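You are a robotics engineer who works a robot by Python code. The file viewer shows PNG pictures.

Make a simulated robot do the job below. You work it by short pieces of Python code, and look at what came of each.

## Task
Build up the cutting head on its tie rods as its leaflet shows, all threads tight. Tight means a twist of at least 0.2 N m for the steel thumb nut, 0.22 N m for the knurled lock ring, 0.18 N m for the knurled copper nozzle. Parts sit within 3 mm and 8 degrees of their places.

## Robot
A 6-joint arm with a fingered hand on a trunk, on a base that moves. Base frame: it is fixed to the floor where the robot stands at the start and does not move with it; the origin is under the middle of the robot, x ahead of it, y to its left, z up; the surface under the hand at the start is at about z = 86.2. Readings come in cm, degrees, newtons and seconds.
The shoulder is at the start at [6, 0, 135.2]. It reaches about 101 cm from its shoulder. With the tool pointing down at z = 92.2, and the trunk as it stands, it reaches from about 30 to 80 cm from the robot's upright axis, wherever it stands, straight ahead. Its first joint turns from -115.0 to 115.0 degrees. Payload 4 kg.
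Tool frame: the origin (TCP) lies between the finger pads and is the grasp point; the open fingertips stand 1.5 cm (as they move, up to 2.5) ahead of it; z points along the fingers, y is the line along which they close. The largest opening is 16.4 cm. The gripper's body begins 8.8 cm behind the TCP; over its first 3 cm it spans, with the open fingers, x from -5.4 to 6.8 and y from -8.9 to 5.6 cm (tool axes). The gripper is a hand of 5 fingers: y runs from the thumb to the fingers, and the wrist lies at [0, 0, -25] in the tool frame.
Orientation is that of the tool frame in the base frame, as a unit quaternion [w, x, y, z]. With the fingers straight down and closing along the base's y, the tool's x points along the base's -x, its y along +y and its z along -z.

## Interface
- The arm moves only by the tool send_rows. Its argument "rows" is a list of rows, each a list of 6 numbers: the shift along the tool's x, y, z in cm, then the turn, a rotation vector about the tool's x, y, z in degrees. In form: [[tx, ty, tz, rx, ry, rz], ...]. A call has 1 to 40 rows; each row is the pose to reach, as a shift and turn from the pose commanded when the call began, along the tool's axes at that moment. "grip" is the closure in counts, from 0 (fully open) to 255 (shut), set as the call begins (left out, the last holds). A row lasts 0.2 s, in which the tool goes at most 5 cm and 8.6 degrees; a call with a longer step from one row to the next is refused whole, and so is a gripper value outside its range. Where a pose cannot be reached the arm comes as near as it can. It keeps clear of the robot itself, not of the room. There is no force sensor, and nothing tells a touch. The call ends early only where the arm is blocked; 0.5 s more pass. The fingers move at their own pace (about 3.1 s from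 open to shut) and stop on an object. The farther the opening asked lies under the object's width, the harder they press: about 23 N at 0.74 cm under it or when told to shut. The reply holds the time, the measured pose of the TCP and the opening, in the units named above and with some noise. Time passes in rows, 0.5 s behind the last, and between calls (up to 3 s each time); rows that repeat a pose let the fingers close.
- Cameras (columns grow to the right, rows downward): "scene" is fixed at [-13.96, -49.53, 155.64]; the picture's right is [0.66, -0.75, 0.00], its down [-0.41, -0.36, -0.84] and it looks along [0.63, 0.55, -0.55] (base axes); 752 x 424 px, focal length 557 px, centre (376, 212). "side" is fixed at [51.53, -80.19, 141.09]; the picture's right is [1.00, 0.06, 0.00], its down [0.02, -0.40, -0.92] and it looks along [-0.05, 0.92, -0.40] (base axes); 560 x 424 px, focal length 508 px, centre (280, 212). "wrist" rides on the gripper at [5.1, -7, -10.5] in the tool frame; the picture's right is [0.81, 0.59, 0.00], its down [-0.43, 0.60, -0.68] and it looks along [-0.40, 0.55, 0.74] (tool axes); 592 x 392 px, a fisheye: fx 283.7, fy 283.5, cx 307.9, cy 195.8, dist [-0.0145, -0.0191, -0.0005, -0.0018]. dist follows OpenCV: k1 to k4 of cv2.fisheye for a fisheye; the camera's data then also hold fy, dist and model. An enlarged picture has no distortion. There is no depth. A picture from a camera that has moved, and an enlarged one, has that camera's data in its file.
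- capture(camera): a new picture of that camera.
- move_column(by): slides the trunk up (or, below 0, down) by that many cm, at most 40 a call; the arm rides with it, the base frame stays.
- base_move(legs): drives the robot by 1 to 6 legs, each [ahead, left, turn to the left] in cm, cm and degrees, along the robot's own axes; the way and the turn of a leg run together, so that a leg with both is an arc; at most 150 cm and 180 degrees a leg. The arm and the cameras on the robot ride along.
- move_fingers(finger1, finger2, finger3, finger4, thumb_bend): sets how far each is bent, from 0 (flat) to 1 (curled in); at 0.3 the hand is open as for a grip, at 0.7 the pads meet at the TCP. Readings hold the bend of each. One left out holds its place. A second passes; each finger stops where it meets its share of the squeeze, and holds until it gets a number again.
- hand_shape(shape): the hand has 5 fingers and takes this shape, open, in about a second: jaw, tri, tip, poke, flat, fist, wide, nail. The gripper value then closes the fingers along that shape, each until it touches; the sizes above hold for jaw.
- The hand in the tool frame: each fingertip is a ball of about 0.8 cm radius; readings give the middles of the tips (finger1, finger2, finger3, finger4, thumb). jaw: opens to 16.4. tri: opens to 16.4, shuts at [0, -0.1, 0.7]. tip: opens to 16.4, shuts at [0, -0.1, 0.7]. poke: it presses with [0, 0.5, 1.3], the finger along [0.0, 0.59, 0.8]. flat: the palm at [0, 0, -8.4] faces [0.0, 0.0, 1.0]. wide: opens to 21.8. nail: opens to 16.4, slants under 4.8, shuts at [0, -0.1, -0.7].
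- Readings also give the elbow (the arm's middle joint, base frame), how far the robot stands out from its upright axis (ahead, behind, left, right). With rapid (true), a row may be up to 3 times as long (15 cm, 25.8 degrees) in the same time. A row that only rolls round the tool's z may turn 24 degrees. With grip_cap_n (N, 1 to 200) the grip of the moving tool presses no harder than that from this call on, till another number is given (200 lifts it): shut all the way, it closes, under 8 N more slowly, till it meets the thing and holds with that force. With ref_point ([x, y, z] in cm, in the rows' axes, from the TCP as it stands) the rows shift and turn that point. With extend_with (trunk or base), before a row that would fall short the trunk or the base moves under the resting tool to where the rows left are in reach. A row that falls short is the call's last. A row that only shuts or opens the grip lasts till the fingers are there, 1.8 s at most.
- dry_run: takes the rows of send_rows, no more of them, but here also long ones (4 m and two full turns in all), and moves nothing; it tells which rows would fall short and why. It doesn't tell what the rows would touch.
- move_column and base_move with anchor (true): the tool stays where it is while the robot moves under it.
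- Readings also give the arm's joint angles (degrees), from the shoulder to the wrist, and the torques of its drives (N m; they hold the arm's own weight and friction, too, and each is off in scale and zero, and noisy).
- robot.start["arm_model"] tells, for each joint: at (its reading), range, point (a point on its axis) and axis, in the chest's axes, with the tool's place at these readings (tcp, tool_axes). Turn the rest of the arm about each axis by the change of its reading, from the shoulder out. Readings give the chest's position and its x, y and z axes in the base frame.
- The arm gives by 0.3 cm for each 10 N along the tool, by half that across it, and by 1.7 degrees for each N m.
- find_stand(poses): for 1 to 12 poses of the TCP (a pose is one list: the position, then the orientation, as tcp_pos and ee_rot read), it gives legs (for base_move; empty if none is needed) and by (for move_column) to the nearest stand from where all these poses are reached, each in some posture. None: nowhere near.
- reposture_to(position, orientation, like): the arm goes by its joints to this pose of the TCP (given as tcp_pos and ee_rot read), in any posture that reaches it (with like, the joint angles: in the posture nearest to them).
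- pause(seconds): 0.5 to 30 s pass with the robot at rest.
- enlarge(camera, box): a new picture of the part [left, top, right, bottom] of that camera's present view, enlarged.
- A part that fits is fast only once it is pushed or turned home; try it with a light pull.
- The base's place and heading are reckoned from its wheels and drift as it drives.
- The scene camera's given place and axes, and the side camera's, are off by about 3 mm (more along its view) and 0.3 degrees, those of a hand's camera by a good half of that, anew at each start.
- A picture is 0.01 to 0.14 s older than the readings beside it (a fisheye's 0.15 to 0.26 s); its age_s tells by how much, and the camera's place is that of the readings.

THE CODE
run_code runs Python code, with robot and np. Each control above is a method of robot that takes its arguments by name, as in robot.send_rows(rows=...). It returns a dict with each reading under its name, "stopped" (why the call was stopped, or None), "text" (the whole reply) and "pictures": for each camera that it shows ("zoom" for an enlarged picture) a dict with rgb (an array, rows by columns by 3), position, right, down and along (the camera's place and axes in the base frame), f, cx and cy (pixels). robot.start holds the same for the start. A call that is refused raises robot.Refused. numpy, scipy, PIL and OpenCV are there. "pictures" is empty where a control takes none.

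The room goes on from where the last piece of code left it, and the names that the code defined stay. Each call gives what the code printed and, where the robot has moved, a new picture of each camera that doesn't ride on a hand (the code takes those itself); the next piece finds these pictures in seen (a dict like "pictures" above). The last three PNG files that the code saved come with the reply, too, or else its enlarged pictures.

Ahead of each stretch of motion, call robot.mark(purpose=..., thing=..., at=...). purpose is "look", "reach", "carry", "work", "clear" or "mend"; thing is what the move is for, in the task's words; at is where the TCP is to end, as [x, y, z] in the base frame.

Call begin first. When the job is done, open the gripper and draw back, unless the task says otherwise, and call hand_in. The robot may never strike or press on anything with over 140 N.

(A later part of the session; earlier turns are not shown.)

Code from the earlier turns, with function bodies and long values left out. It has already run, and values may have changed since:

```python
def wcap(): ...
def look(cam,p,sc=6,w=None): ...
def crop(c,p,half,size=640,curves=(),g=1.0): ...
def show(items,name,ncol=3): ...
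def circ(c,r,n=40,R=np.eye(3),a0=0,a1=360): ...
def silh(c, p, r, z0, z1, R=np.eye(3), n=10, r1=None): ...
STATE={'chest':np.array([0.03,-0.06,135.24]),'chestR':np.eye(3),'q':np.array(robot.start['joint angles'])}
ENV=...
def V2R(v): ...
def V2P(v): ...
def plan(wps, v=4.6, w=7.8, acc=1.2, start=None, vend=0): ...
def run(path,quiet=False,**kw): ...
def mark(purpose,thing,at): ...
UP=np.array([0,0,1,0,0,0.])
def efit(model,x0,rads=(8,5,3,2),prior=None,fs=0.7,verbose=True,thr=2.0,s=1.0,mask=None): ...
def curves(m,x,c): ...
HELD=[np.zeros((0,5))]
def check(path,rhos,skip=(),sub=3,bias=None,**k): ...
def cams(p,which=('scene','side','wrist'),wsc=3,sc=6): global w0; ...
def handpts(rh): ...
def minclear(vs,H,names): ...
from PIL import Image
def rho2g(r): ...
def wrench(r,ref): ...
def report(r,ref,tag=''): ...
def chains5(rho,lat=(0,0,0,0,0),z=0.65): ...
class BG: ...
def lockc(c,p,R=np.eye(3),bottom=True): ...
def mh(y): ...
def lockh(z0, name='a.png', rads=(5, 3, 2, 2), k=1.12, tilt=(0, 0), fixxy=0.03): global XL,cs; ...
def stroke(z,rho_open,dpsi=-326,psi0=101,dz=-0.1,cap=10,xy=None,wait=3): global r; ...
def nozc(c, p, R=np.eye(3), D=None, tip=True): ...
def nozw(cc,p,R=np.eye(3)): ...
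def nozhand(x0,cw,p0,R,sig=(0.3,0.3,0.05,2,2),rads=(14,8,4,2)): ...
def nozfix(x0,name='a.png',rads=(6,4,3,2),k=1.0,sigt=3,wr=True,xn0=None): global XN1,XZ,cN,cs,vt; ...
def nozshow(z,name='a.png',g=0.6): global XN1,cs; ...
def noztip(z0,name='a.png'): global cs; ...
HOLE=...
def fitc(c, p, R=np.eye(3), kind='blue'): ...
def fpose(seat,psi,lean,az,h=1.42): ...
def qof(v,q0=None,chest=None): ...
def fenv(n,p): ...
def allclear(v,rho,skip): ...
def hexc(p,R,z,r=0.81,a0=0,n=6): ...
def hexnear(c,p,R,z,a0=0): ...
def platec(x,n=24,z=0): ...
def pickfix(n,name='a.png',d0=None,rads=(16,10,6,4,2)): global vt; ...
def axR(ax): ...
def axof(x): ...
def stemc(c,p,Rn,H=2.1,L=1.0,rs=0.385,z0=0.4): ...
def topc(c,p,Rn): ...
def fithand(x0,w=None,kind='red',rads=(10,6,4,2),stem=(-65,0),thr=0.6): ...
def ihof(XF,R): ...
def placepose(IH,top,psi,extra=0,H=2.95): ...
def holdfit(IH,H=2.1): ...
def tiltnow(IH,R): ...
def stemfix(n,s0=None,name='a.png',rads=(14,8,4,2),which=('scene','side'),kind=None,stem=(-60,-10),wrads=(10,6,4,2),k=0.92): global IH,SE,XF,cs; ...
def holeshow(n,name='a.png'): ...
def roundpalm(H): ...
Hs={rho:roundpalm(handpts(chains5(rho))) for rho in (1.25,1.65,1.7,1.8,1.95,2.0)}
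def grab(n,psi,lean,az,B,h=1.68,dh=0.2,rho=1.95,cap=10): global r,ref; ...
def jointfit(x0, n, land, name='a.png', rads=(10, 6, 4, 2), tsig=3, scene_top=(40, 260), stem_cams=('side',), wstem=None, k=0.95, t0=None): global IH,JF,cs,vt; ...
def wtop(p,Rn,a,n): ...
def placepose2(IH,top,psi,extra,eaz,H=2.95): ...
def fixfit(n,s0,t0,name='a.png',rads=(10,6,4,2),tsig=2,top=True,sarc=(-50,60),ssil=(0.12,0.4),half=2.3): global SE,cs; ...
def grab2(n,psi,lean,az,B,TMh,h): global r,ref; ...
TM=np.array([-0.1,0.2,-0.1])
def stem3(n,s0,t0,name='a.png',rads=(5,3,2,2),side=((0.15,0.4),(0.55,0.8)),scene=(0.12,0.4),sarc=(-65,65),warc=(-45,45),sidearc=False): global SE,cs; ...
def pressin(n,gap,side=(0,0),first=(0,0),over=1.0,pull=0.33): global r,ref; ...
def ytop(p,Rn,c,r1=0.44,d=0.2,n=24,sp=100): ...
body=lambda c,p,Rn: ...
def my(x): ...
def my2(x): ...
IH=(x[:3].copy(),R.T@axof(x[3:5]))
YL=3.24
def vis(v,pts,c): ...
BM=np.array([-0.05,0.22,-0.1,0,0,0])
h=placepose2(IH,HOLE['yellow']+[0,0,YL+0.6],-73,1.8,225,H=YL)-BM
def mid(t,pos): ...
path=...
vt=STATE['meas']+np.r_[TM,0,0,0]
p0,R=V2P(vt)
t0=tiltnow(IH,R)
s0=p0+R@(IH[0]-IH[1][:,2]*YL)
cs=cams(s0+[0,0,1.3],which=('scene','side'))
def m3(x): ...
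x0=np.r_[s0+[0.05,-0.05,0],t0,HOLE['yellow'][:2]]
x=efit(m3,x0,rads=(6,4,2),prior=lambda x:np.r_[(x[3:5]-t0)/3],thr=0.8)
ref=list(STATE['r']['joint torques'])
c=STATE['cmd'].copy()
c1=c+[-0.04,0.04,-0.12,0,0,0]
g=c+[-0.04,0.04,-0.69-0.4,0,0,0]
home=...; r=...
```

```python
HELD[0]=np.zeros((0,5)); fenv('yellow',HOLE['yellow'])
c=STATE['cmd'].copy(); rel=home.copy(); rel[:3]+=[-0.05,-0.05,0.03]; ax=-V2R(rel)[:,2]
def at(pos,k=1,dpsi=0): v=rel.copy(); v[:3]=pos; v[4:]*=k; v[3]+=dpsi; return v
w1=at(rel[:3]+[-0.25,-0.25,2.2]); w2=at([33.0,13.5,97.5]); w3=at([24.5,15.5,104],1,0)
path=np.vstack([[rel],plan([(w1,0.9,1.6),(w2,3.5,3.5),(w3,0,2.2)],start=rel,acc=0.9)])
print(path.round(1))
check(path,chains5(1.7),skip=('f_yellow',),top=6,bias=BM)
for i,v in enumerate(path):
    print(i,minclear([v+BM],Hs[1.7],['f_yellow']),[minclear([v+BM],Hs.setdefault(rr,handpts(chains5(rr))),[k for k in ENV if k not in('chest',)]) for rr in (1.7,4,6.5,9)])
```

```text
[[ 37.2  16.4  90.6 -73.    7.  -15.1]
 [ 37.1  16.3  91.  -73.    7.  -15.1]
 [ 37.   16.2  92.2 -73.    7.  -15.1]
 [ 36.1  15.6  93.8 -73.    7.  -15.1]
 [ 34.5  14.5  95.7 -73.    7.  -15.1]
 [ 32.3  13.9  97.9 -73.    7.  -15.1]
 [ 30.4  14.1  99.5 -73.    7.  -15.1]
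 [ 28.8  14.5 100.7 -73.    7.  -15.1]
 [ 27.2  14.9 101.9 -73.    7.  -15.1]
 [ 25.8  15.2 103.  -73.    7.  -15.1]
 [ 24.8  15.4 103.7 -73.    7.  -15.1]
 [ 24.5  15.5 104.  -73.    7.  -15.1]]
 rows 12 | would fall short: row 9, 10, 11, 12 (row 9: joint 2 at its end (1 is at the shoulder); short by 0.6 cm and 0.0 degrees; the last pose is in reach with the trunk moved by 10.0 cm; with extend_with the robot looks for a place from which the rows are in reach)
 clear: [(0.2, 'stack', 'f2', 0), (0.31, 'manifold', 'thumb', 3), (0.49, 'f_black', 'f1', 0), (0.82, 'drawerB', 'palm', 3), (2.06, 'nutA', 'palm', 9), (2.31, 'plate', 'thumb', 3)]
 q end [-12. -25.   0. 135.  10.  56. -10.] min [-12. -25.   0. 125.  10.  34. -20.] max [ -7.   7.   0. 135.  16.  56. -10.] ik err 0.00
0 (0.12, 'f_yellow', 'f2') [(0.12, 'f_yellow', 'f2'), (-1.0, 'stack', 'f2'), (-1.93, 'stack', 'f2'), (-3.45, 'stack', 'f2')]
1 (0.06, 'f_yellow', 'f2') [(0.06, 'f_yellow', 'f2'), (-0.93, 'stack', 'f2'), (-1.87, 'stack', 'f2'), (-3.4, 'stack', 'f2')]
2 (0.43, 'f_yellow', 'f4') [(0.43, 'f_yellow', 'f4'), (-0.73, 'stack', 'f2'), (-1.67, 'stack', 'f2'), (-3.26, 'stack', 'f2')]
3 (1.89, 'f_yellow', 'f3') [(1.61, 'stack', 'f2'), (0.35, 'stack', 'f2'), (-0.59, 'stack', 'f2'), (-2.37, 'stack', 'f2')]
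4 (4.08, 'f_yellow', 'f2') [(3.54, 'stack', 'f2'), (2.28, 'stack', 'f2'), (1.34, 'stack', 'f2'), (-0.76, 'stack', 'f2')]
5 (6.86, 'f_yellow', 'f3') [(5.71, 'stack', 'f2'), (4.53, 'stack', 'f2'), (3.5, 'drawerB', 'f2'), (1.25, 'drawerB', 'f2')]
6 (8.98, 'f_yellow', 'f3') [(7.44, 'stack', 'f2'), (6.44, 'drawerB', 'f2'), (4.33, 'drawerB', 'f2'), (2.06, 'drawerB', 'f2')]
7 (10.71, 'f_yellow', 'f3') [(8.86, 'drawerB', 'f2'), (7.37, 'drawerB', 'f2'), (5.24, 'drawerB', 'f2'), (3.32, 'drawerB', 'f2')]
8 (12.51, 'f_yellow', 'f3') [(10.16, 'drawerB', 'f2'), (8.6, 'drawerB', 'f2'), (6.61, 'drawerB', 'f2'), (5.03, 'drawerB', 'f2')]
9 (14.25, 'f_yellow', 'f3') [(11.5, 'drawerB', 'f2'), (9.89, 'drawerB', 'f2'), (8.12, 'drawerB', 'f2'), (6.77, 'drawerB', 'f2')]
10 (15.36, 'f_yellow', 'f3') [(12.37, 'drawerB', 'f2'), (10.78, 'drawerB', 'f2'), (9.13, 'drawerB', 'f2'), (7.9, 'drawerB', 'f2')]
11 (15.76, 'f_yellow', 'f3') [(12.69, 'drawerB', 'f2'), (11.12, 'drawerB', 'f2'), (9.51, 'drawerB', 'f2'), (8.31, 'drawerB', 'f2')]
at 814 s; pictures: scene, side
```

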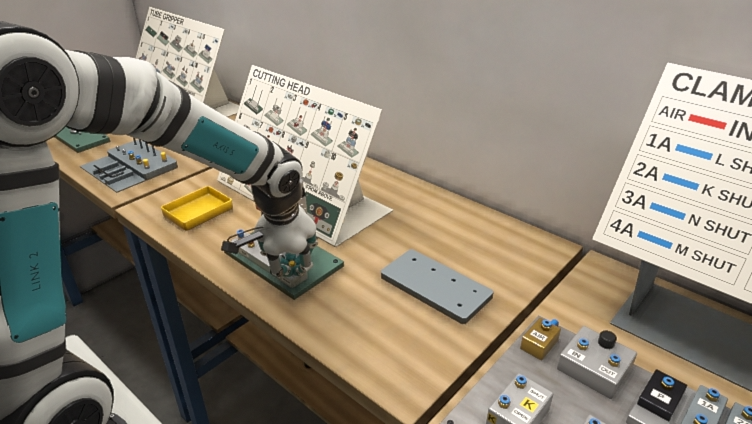

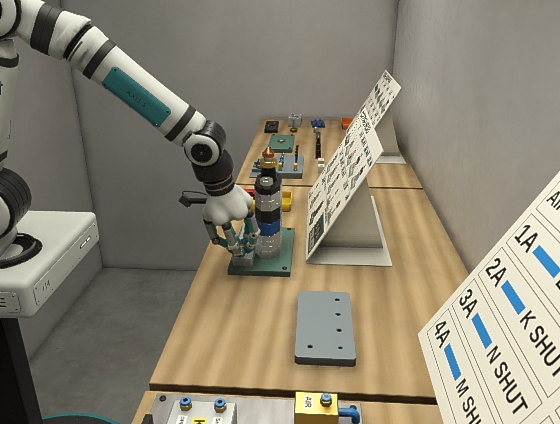

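```python
w1=at(rel[:3]+[-0.3,-0.3,2.2]); w2=at([32.0,14.8,96.8],0.95); w3=at([19,26,101],0.0)
path=np.vstack([[rel],plan([(w1,0.9,1.6),(w2,3.5,3.5),(w3,0,2.2)],start=rel,acc=0.9)])
print(path.round(1))
check(path,chains5(1.7),skip=('f_yellow',),top=6,bias=BM)
for i,v in enumerate(path):
    print(i,[minclear([v+BM],Hs.setdefault(rr,handpts(chains5(rr))),[k for k in ENV]) for rr in (1.7,4,9)])
```

```text
[[ 37.2  16.4  90.6 -73.    7.  -15.1]
 [ 37.1  16.3  91.1 -73.    7.  -15.1]
 [ 36.9  16.2  92.3 -73.    7.  -15.1]
 [ 35.7  15.8  93.8 -73.    6.9 -15. ]
 [ 33.6  15.3  95.5 -73.    6.8 -14.5]
 [ 31.   15.9  97.  -73.    6.1 -13.1]
 [ 29.2  17.2  97.7 -73.    5.2 -11.3]
 [ 27.7  18.5  98.2 -73.    4.5  -9.6]
 [ 26.2  19.8  98.7 -73.    3.7  -7.9]
 [ 24.7  21.1  99.2 -73.    2.9  -6.3]
 [ 23.2  22.4  99.7 -73.    2.1  -4.6]
 [ 21.6  23.7 100.1 -73.    1.4  -2.9]
 [ 20.2  24.9 100.6 -73.    0.6  -1.4]
 [ 19.3  25.7 100.9 -73.    0.2  -0.4]
 [ 19.   26.  101.  -73.    0.   -0. ]]
 rows 15 | every row is in reach
 clear: [(0.2, 'stack', 'f2', 0), (0.31, 'manifold', 'thumb', 3), (0.49, 'f_black', 'f1', 0), (0.82, 'drawerB', 'palm', 3), (2.1, 'nutA', 'palm', 9), (2.31, 'plate', 'thumb', 3)]
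 q end [-38. -12.   0. 127.   0.  65.  21.] min [-38. -13.   0. 125.   0.  34. -20.] max [ -9.   7.   0. 131.  16.  65.  21.] ik err 0.00
0 [(0.12, 'f_yellow', 'f2'), (-1.0, 'stack', 'f2'), (-3.45, 'stack', 'f2')]
1 [(0.05, 'f_yellow', 'f2'), (-0.91, 'stack', 'f2'), (-3.39, 'stack', 'f2')]
2 [(0.48, 'f_yellow', 'f4'), (-0.67, 'stack', 'f2'), (-3.21, 'stack', 'f2')]
3 [(1.77, 'f_yellow', 'f3'), (0.54, 'stack', 'f2'), (-2.01, 'stack', 'f2')]
4 [(3.85, 'f_yellow', 'f3'), (2.59, 'stack', 'f2'), (0.13, 'stack', 'f2')]
5 [(4.84, 'drawerB', 'f2'), (3.83, 'drawerB', 'f2'), (0.28, 'drawerB', 'f2')]
6 [(5.46, 'drawerB', 'f2'), (4.55, 'drawerB', 'f2'), (1.73, 'drawerB', 'f2')]
7 [(6.38, 'drawerB', 'f2'), (5.61, 'drawerB', 'f2'), (3.22, 'drawerB', 'f2')]
8 [(7.67, 'drawerB', 'f2'), (7.02, 'drawerB', 'f2'), (4.95, 'drawerB', 'f2')]
9 [(8.41, 'drawerB', 'f3'), (7.72, 'drawerB', 'f3'), (5.77, 'drawerB', 'f3')]
10 [(9.24, 'drawerB', 'f3'), (8.34, 'drawerB', 'f3'), (5.92, 'drawerB', 'f3')]
11 [(10.37, 'drawerB', 'f3'), (9.3, 'drawerB', 'f3'), (6.62, 'drawerB', 'f3')]
12 [(11.64, 'drawerB', 'f3'), (10.46, 'drawerB', 'f3'), (7.67, 'drawerB', 'f3')]
13 [(12.51, 'drawerB', 'f3'), (11.28, 'drawerB', 'f3'), (8.47, 'drawerB', 'f3')]
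14 [(12.83, 'drawerB', 'f3'), (11.59, 'drawerB', 'f3'), (8.78, 'drawerB', 'f3')]
at 814 s; pictures: scene, side
```

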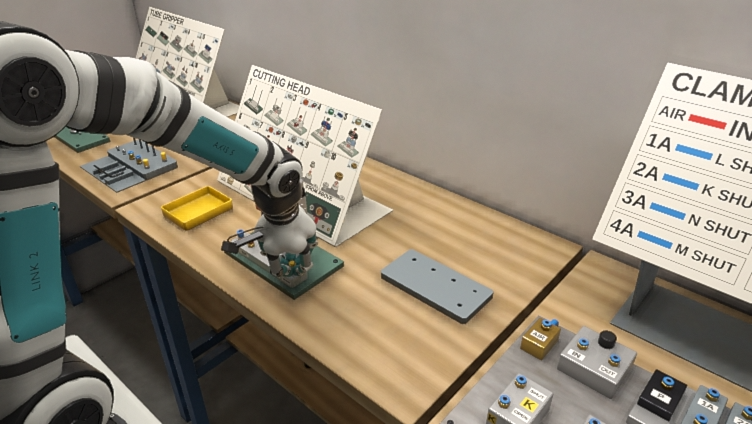

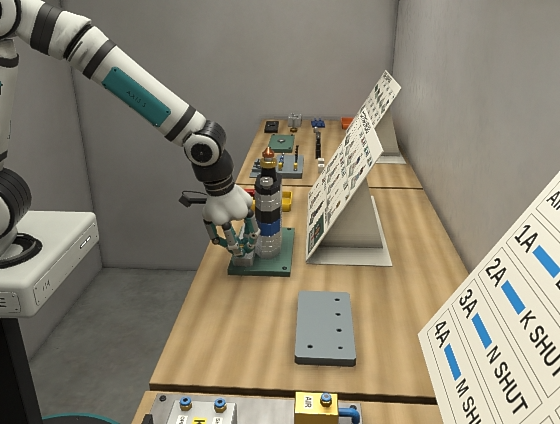

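```python
mark('clear','yellow plug',w3[:3])
r=run([rel]*2,grip=rho2g(1.68),grip_cap_n=200,quiet=True); report(r,ref)
w2b=at([32.5,14.9,96.3],0.95)
pA=plan([(w1,0.9,1.6),(w2b,0,3.0)],start=rel,acc=0.9,vend=1.0)
r=run(pA,quiet=True); print(r['stopped'],STATE['meas'].round(1))
if not r['stopped']:
    pB=plan([(at([28,16.5,98],0.7),2.5,1.8),(w3,0,1.8)],start=w2b,acc=0.6)
    r=run(pB,grip=0); print(len(pB))
cs=cams(np.array([41,24,97]),which=('scene','side'),sc=2.4)
show([crop(c,np.array([41,23,97]),14,960,g=0.8) for c in cs],'a.png')
```

```text
814.7 None psi -73 tq7 0.02 Mz -0.02 F u 1.4 n 0.9 up -2.0 off [-0.05 -0.04  0.01] 
     rho [1.29 1.38 1.51 1.37 1.38] z [0.53 0.73 0.58 0.63 0.6 ] lag [ 3. -2.  1.  3. -2.]
None [ 32.3  14.8  96.4 -72.8   6.3 -14.6]
t 819.3 stopped None | meas [ 19.17  26.09 101.07 -72.75  -0.21  -0.3 ] off [ 0.17  0.09  0.07  0.25 -0.21 -0.3 ] | w 16.36 bend [0.3, 0.3, 0.3, 0.29, 0.3]
   q [-37.4, -12.4, 0.0, 127.1, -0.2, 65.1, 20.4] tq [-0.83, -8.69, 0.2, -5.9, 0.36, -0.07, 0.06]
14
at 819 s; pictures: scene, side, a.png
```

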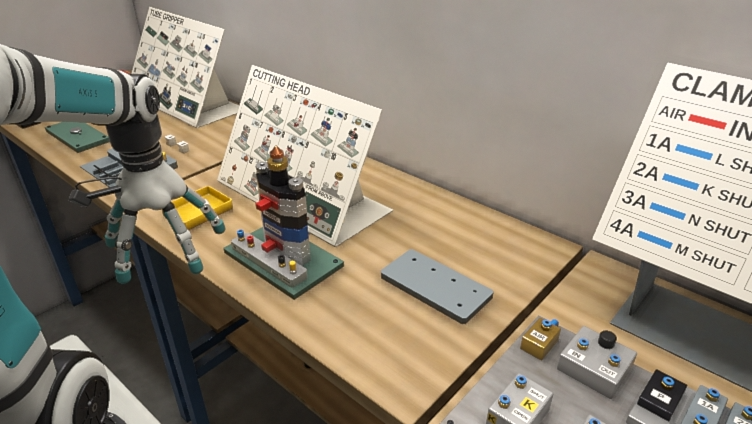

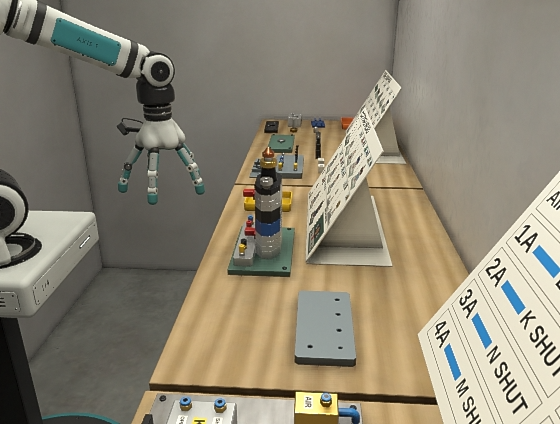

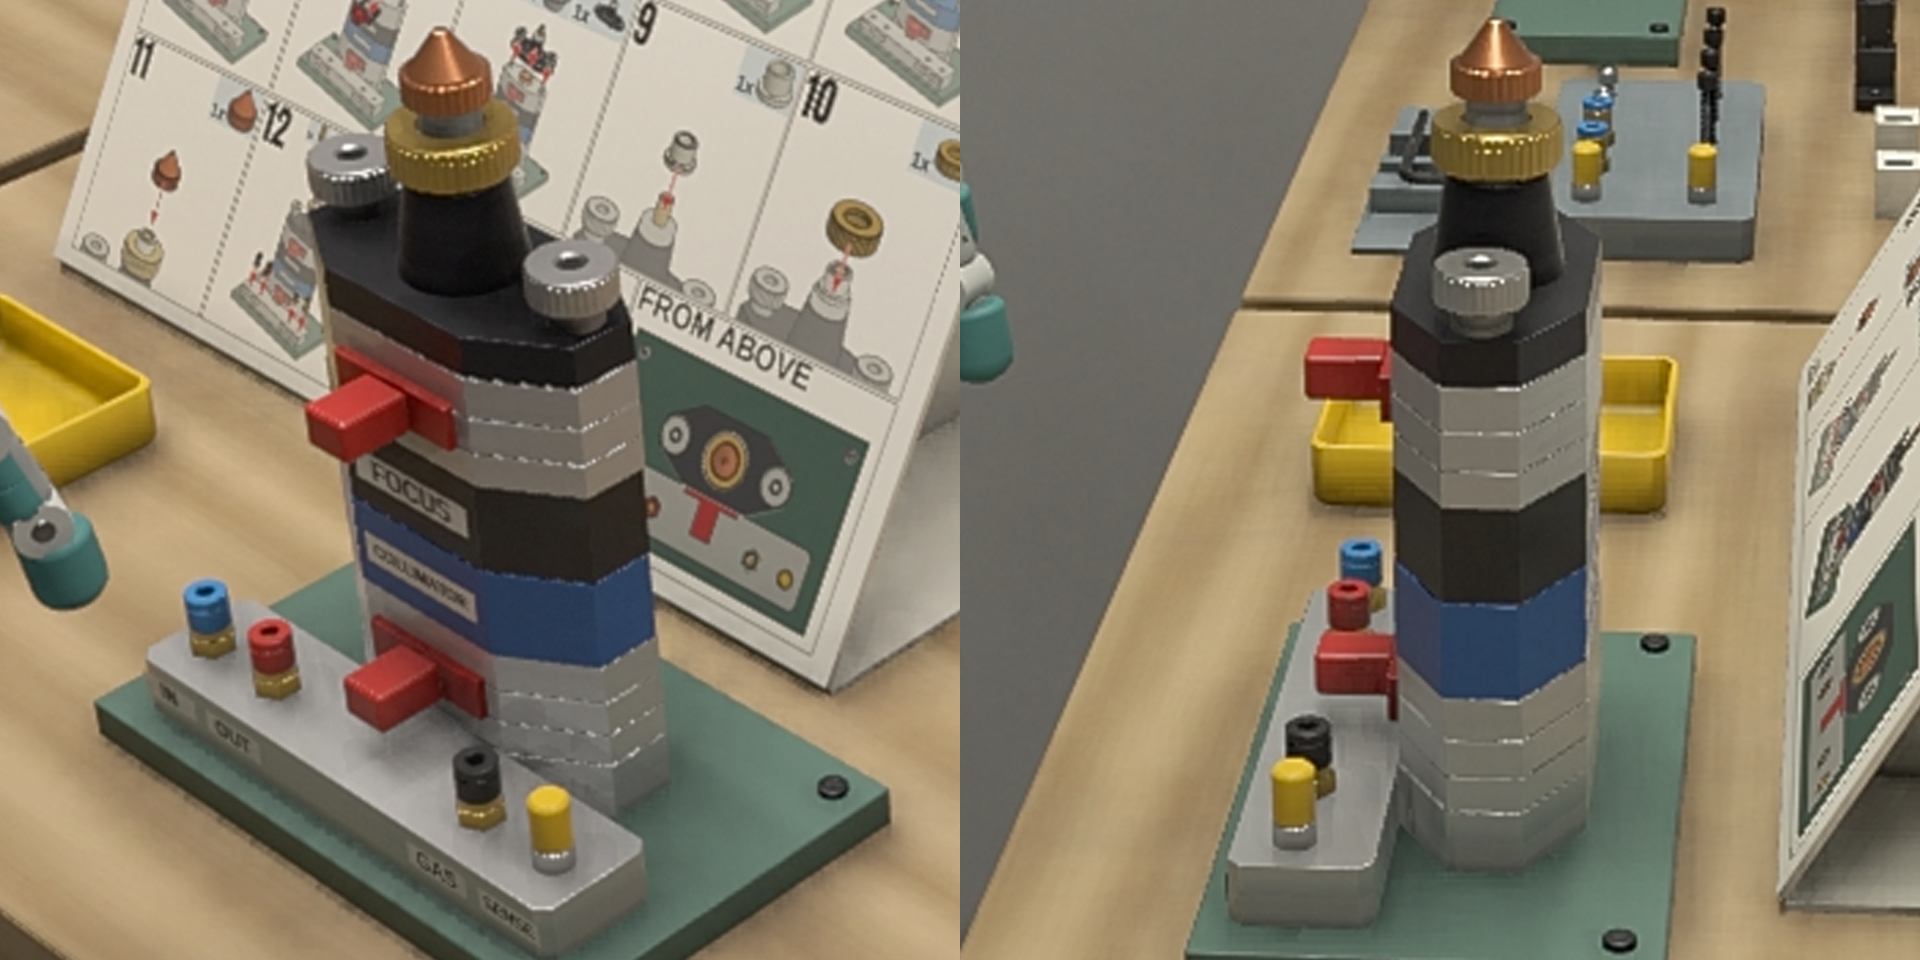

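```python
items=[]
for n in ('blue','red','black','yellow'):
    p=HOLE[n]; H=2.44 if n=='yellow' else 2.1; c=look('scene',p+[0,0,1])
    items.append(crop(c,p+[0,0,1.0],1.9,480,g=0.75,curves=[circ(p+[0,0,H],0.48 if n=='yellow' else 0.32,14)]))
w=wcap()
for n in ('blue','red','black','yellow'):
    p=HOLE[n]; c=look('wrist',p+[0,0,1],sc=6,w=w); items.append(crop(c,p+[0,0,1.0],1.9,480,g=0.75))
show(items,'a.png',ncol=4)
items=[]
for p,hf in (([40,24.7,92.6],3.6),([40,24.7,101.2],3.6),([43.5,24.7,107.5],5.5)):
    for cam in ('scene','side'):
        c=look(cam,np.array(p),sc=5); items.append(crop(c,np.array(p),hf,620,g=0.7))
show([items[i] for i in (0,2,4,1,3,5)],'b.png',ncol=3)
a=robot.start['pictures']['scene']['rgb']; b=robot.capture(camera='scene')['pictures']['scene']['rgb']; a2=robot.start['pictures']['side']['rgb']; b2=robot.capture(camera='side')['pictures']['side']['rgb']
Image.fromarray(np.vstack([np.hstack([a,a2]),np.hstack([b,b2])]).astype(np.uint8)).save('c.png')
```

```text
at 819 s; pictures: a.png, b.png, c.png
```

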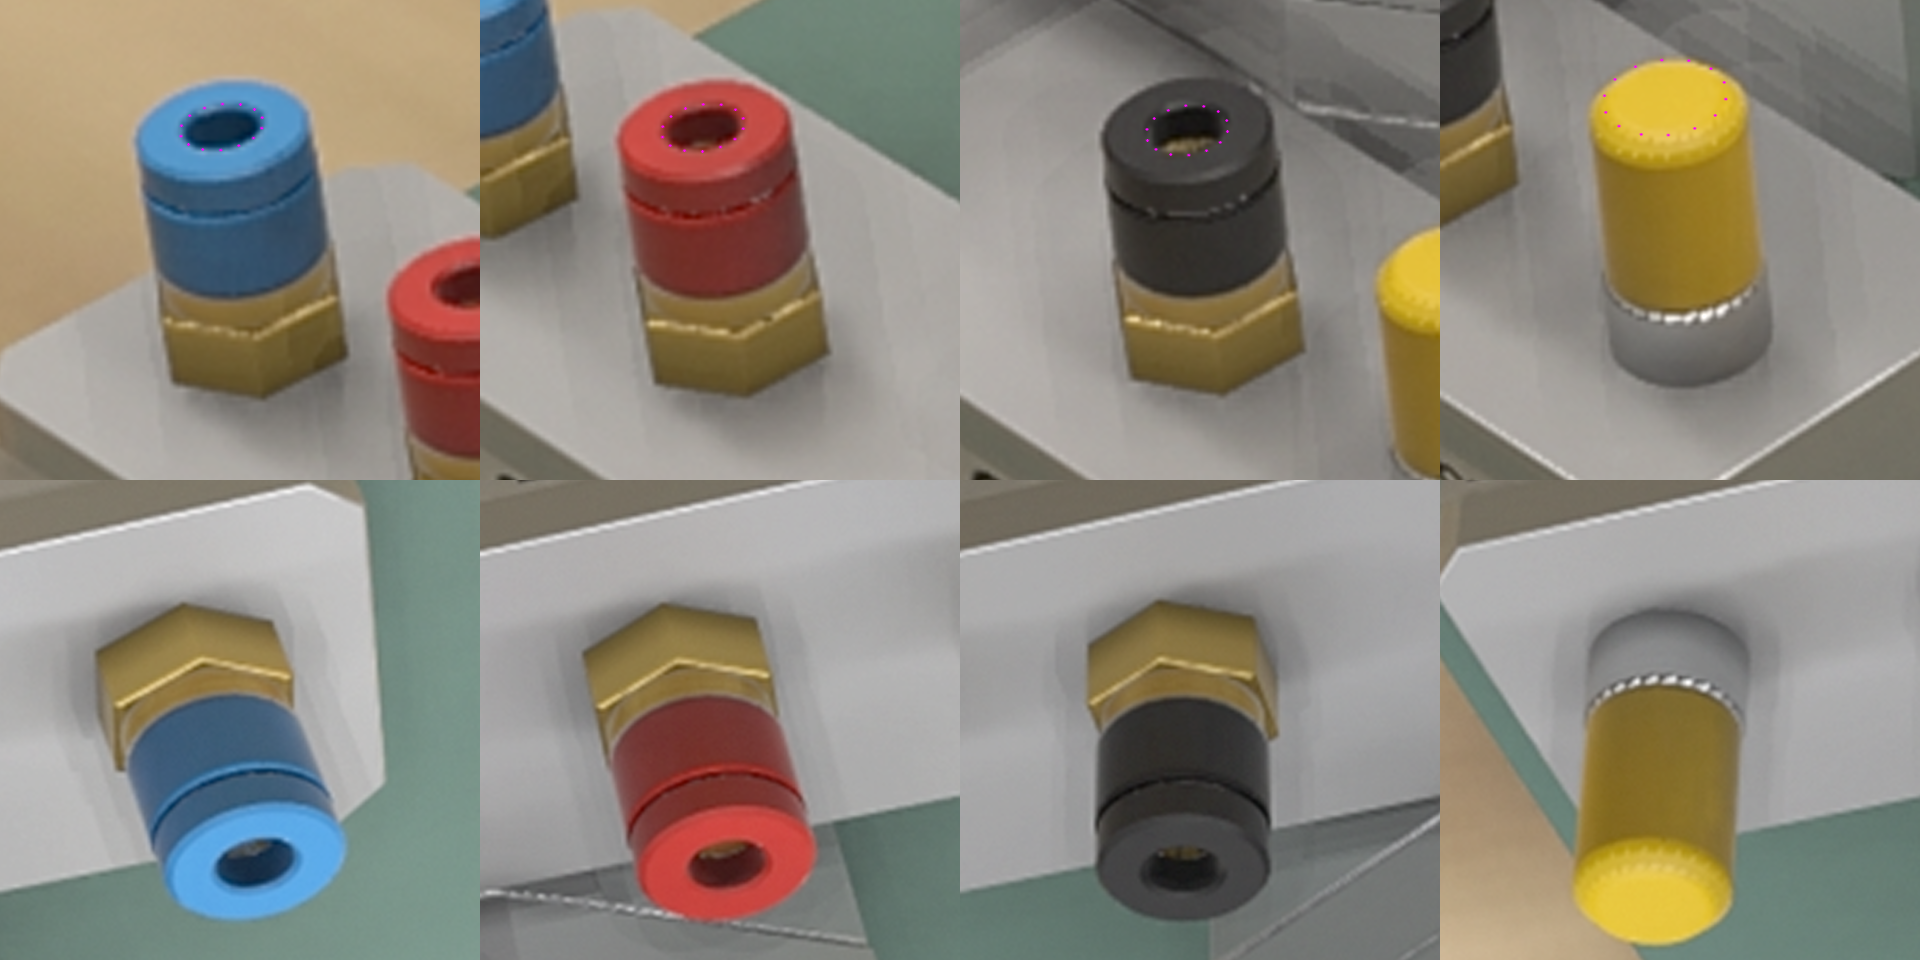

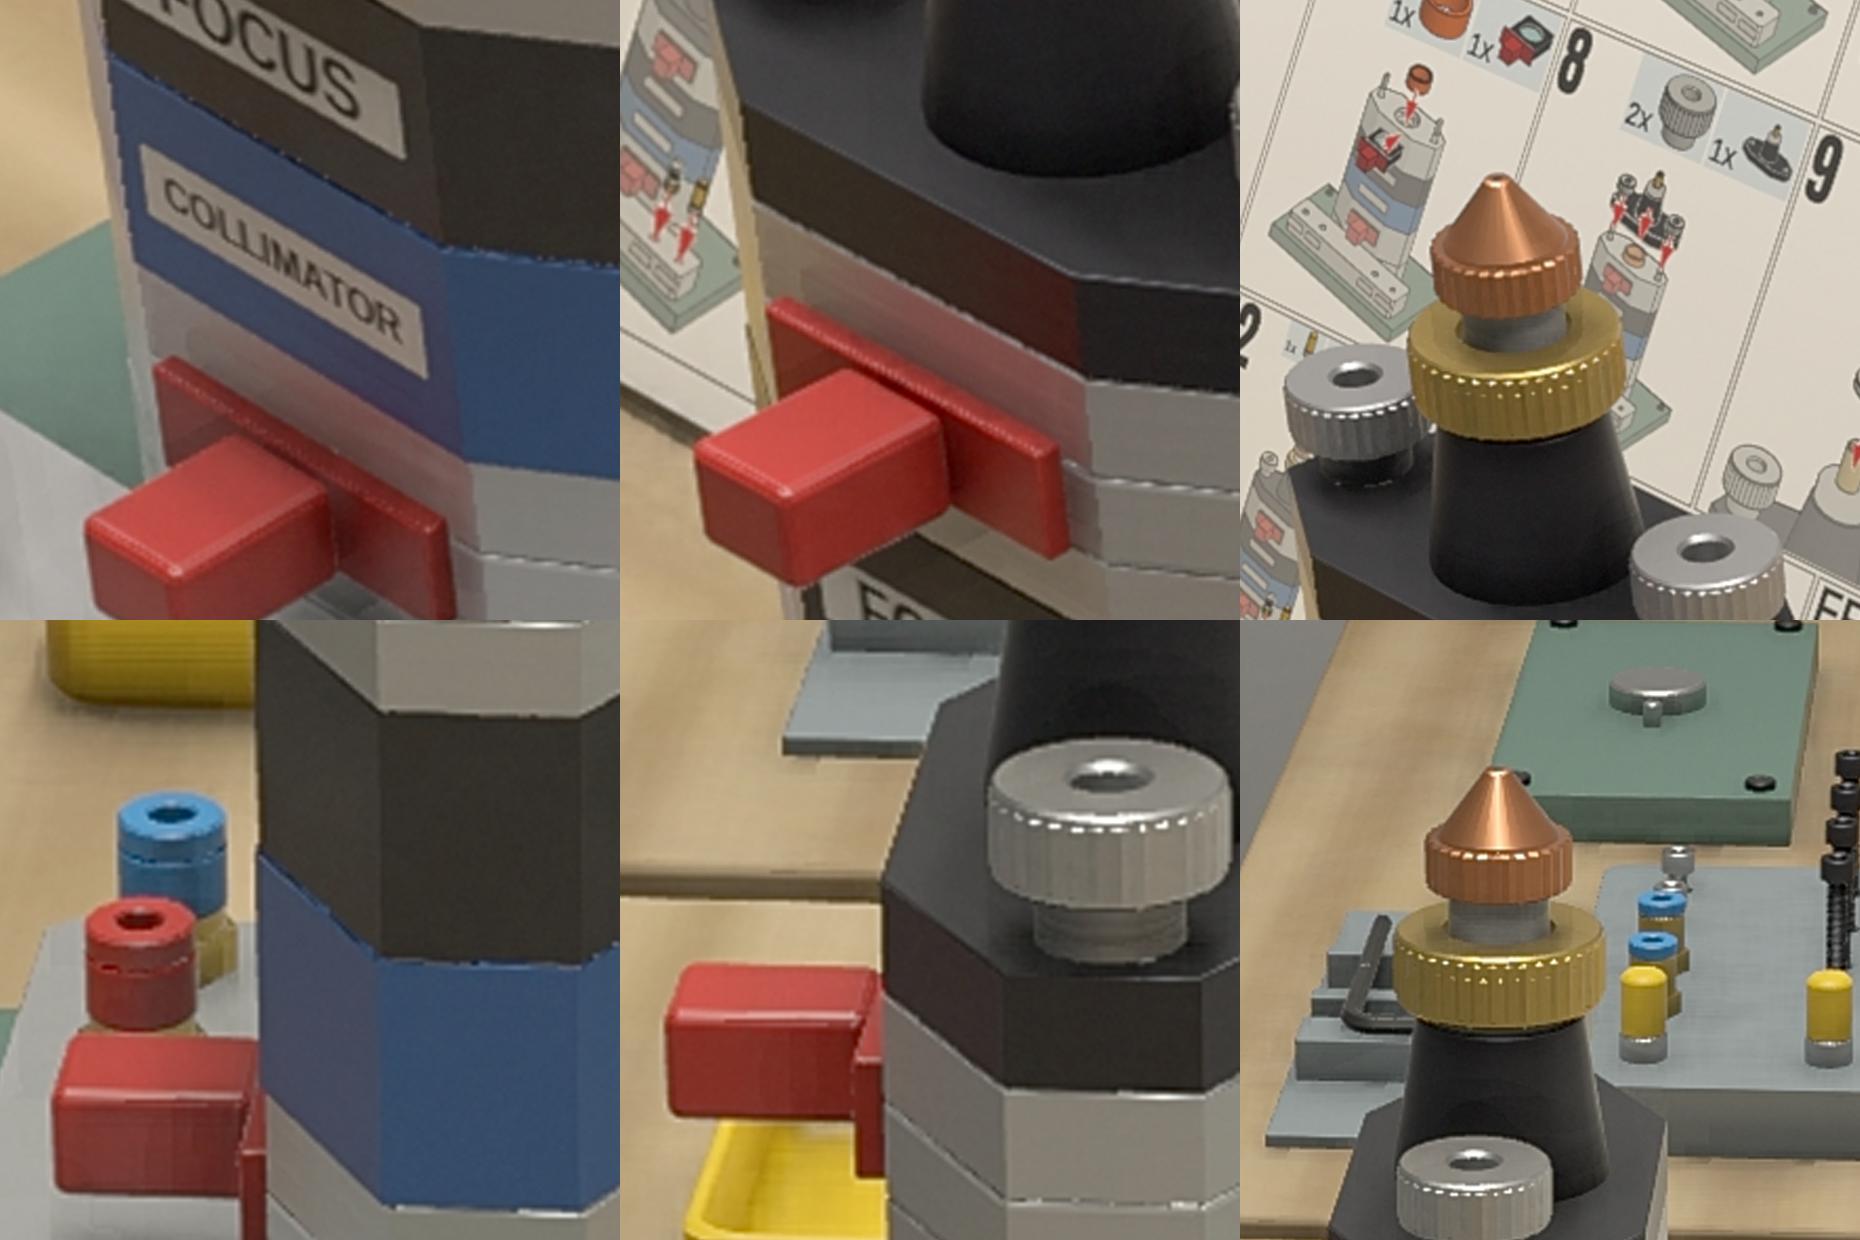

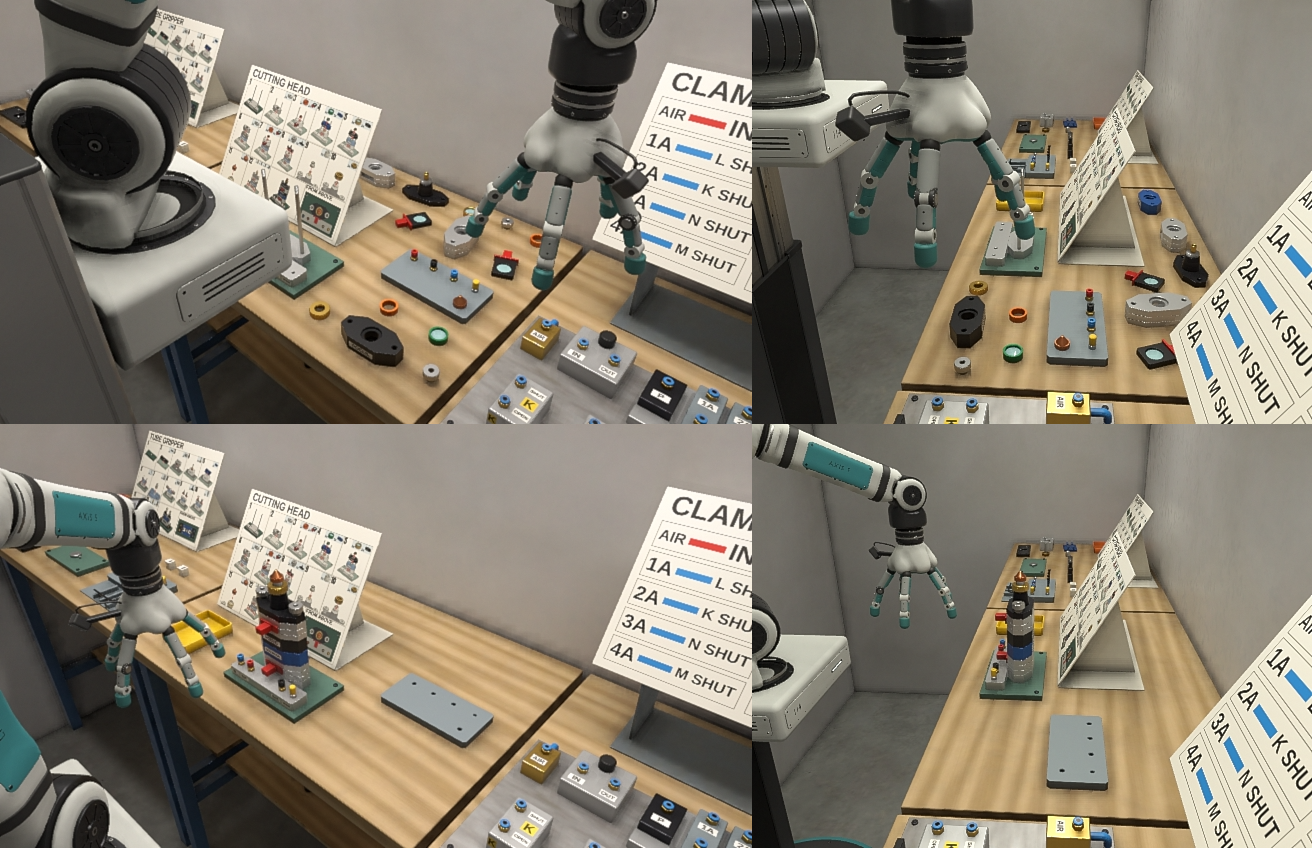

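Request:
hand_in()

```text
Handed in.
```

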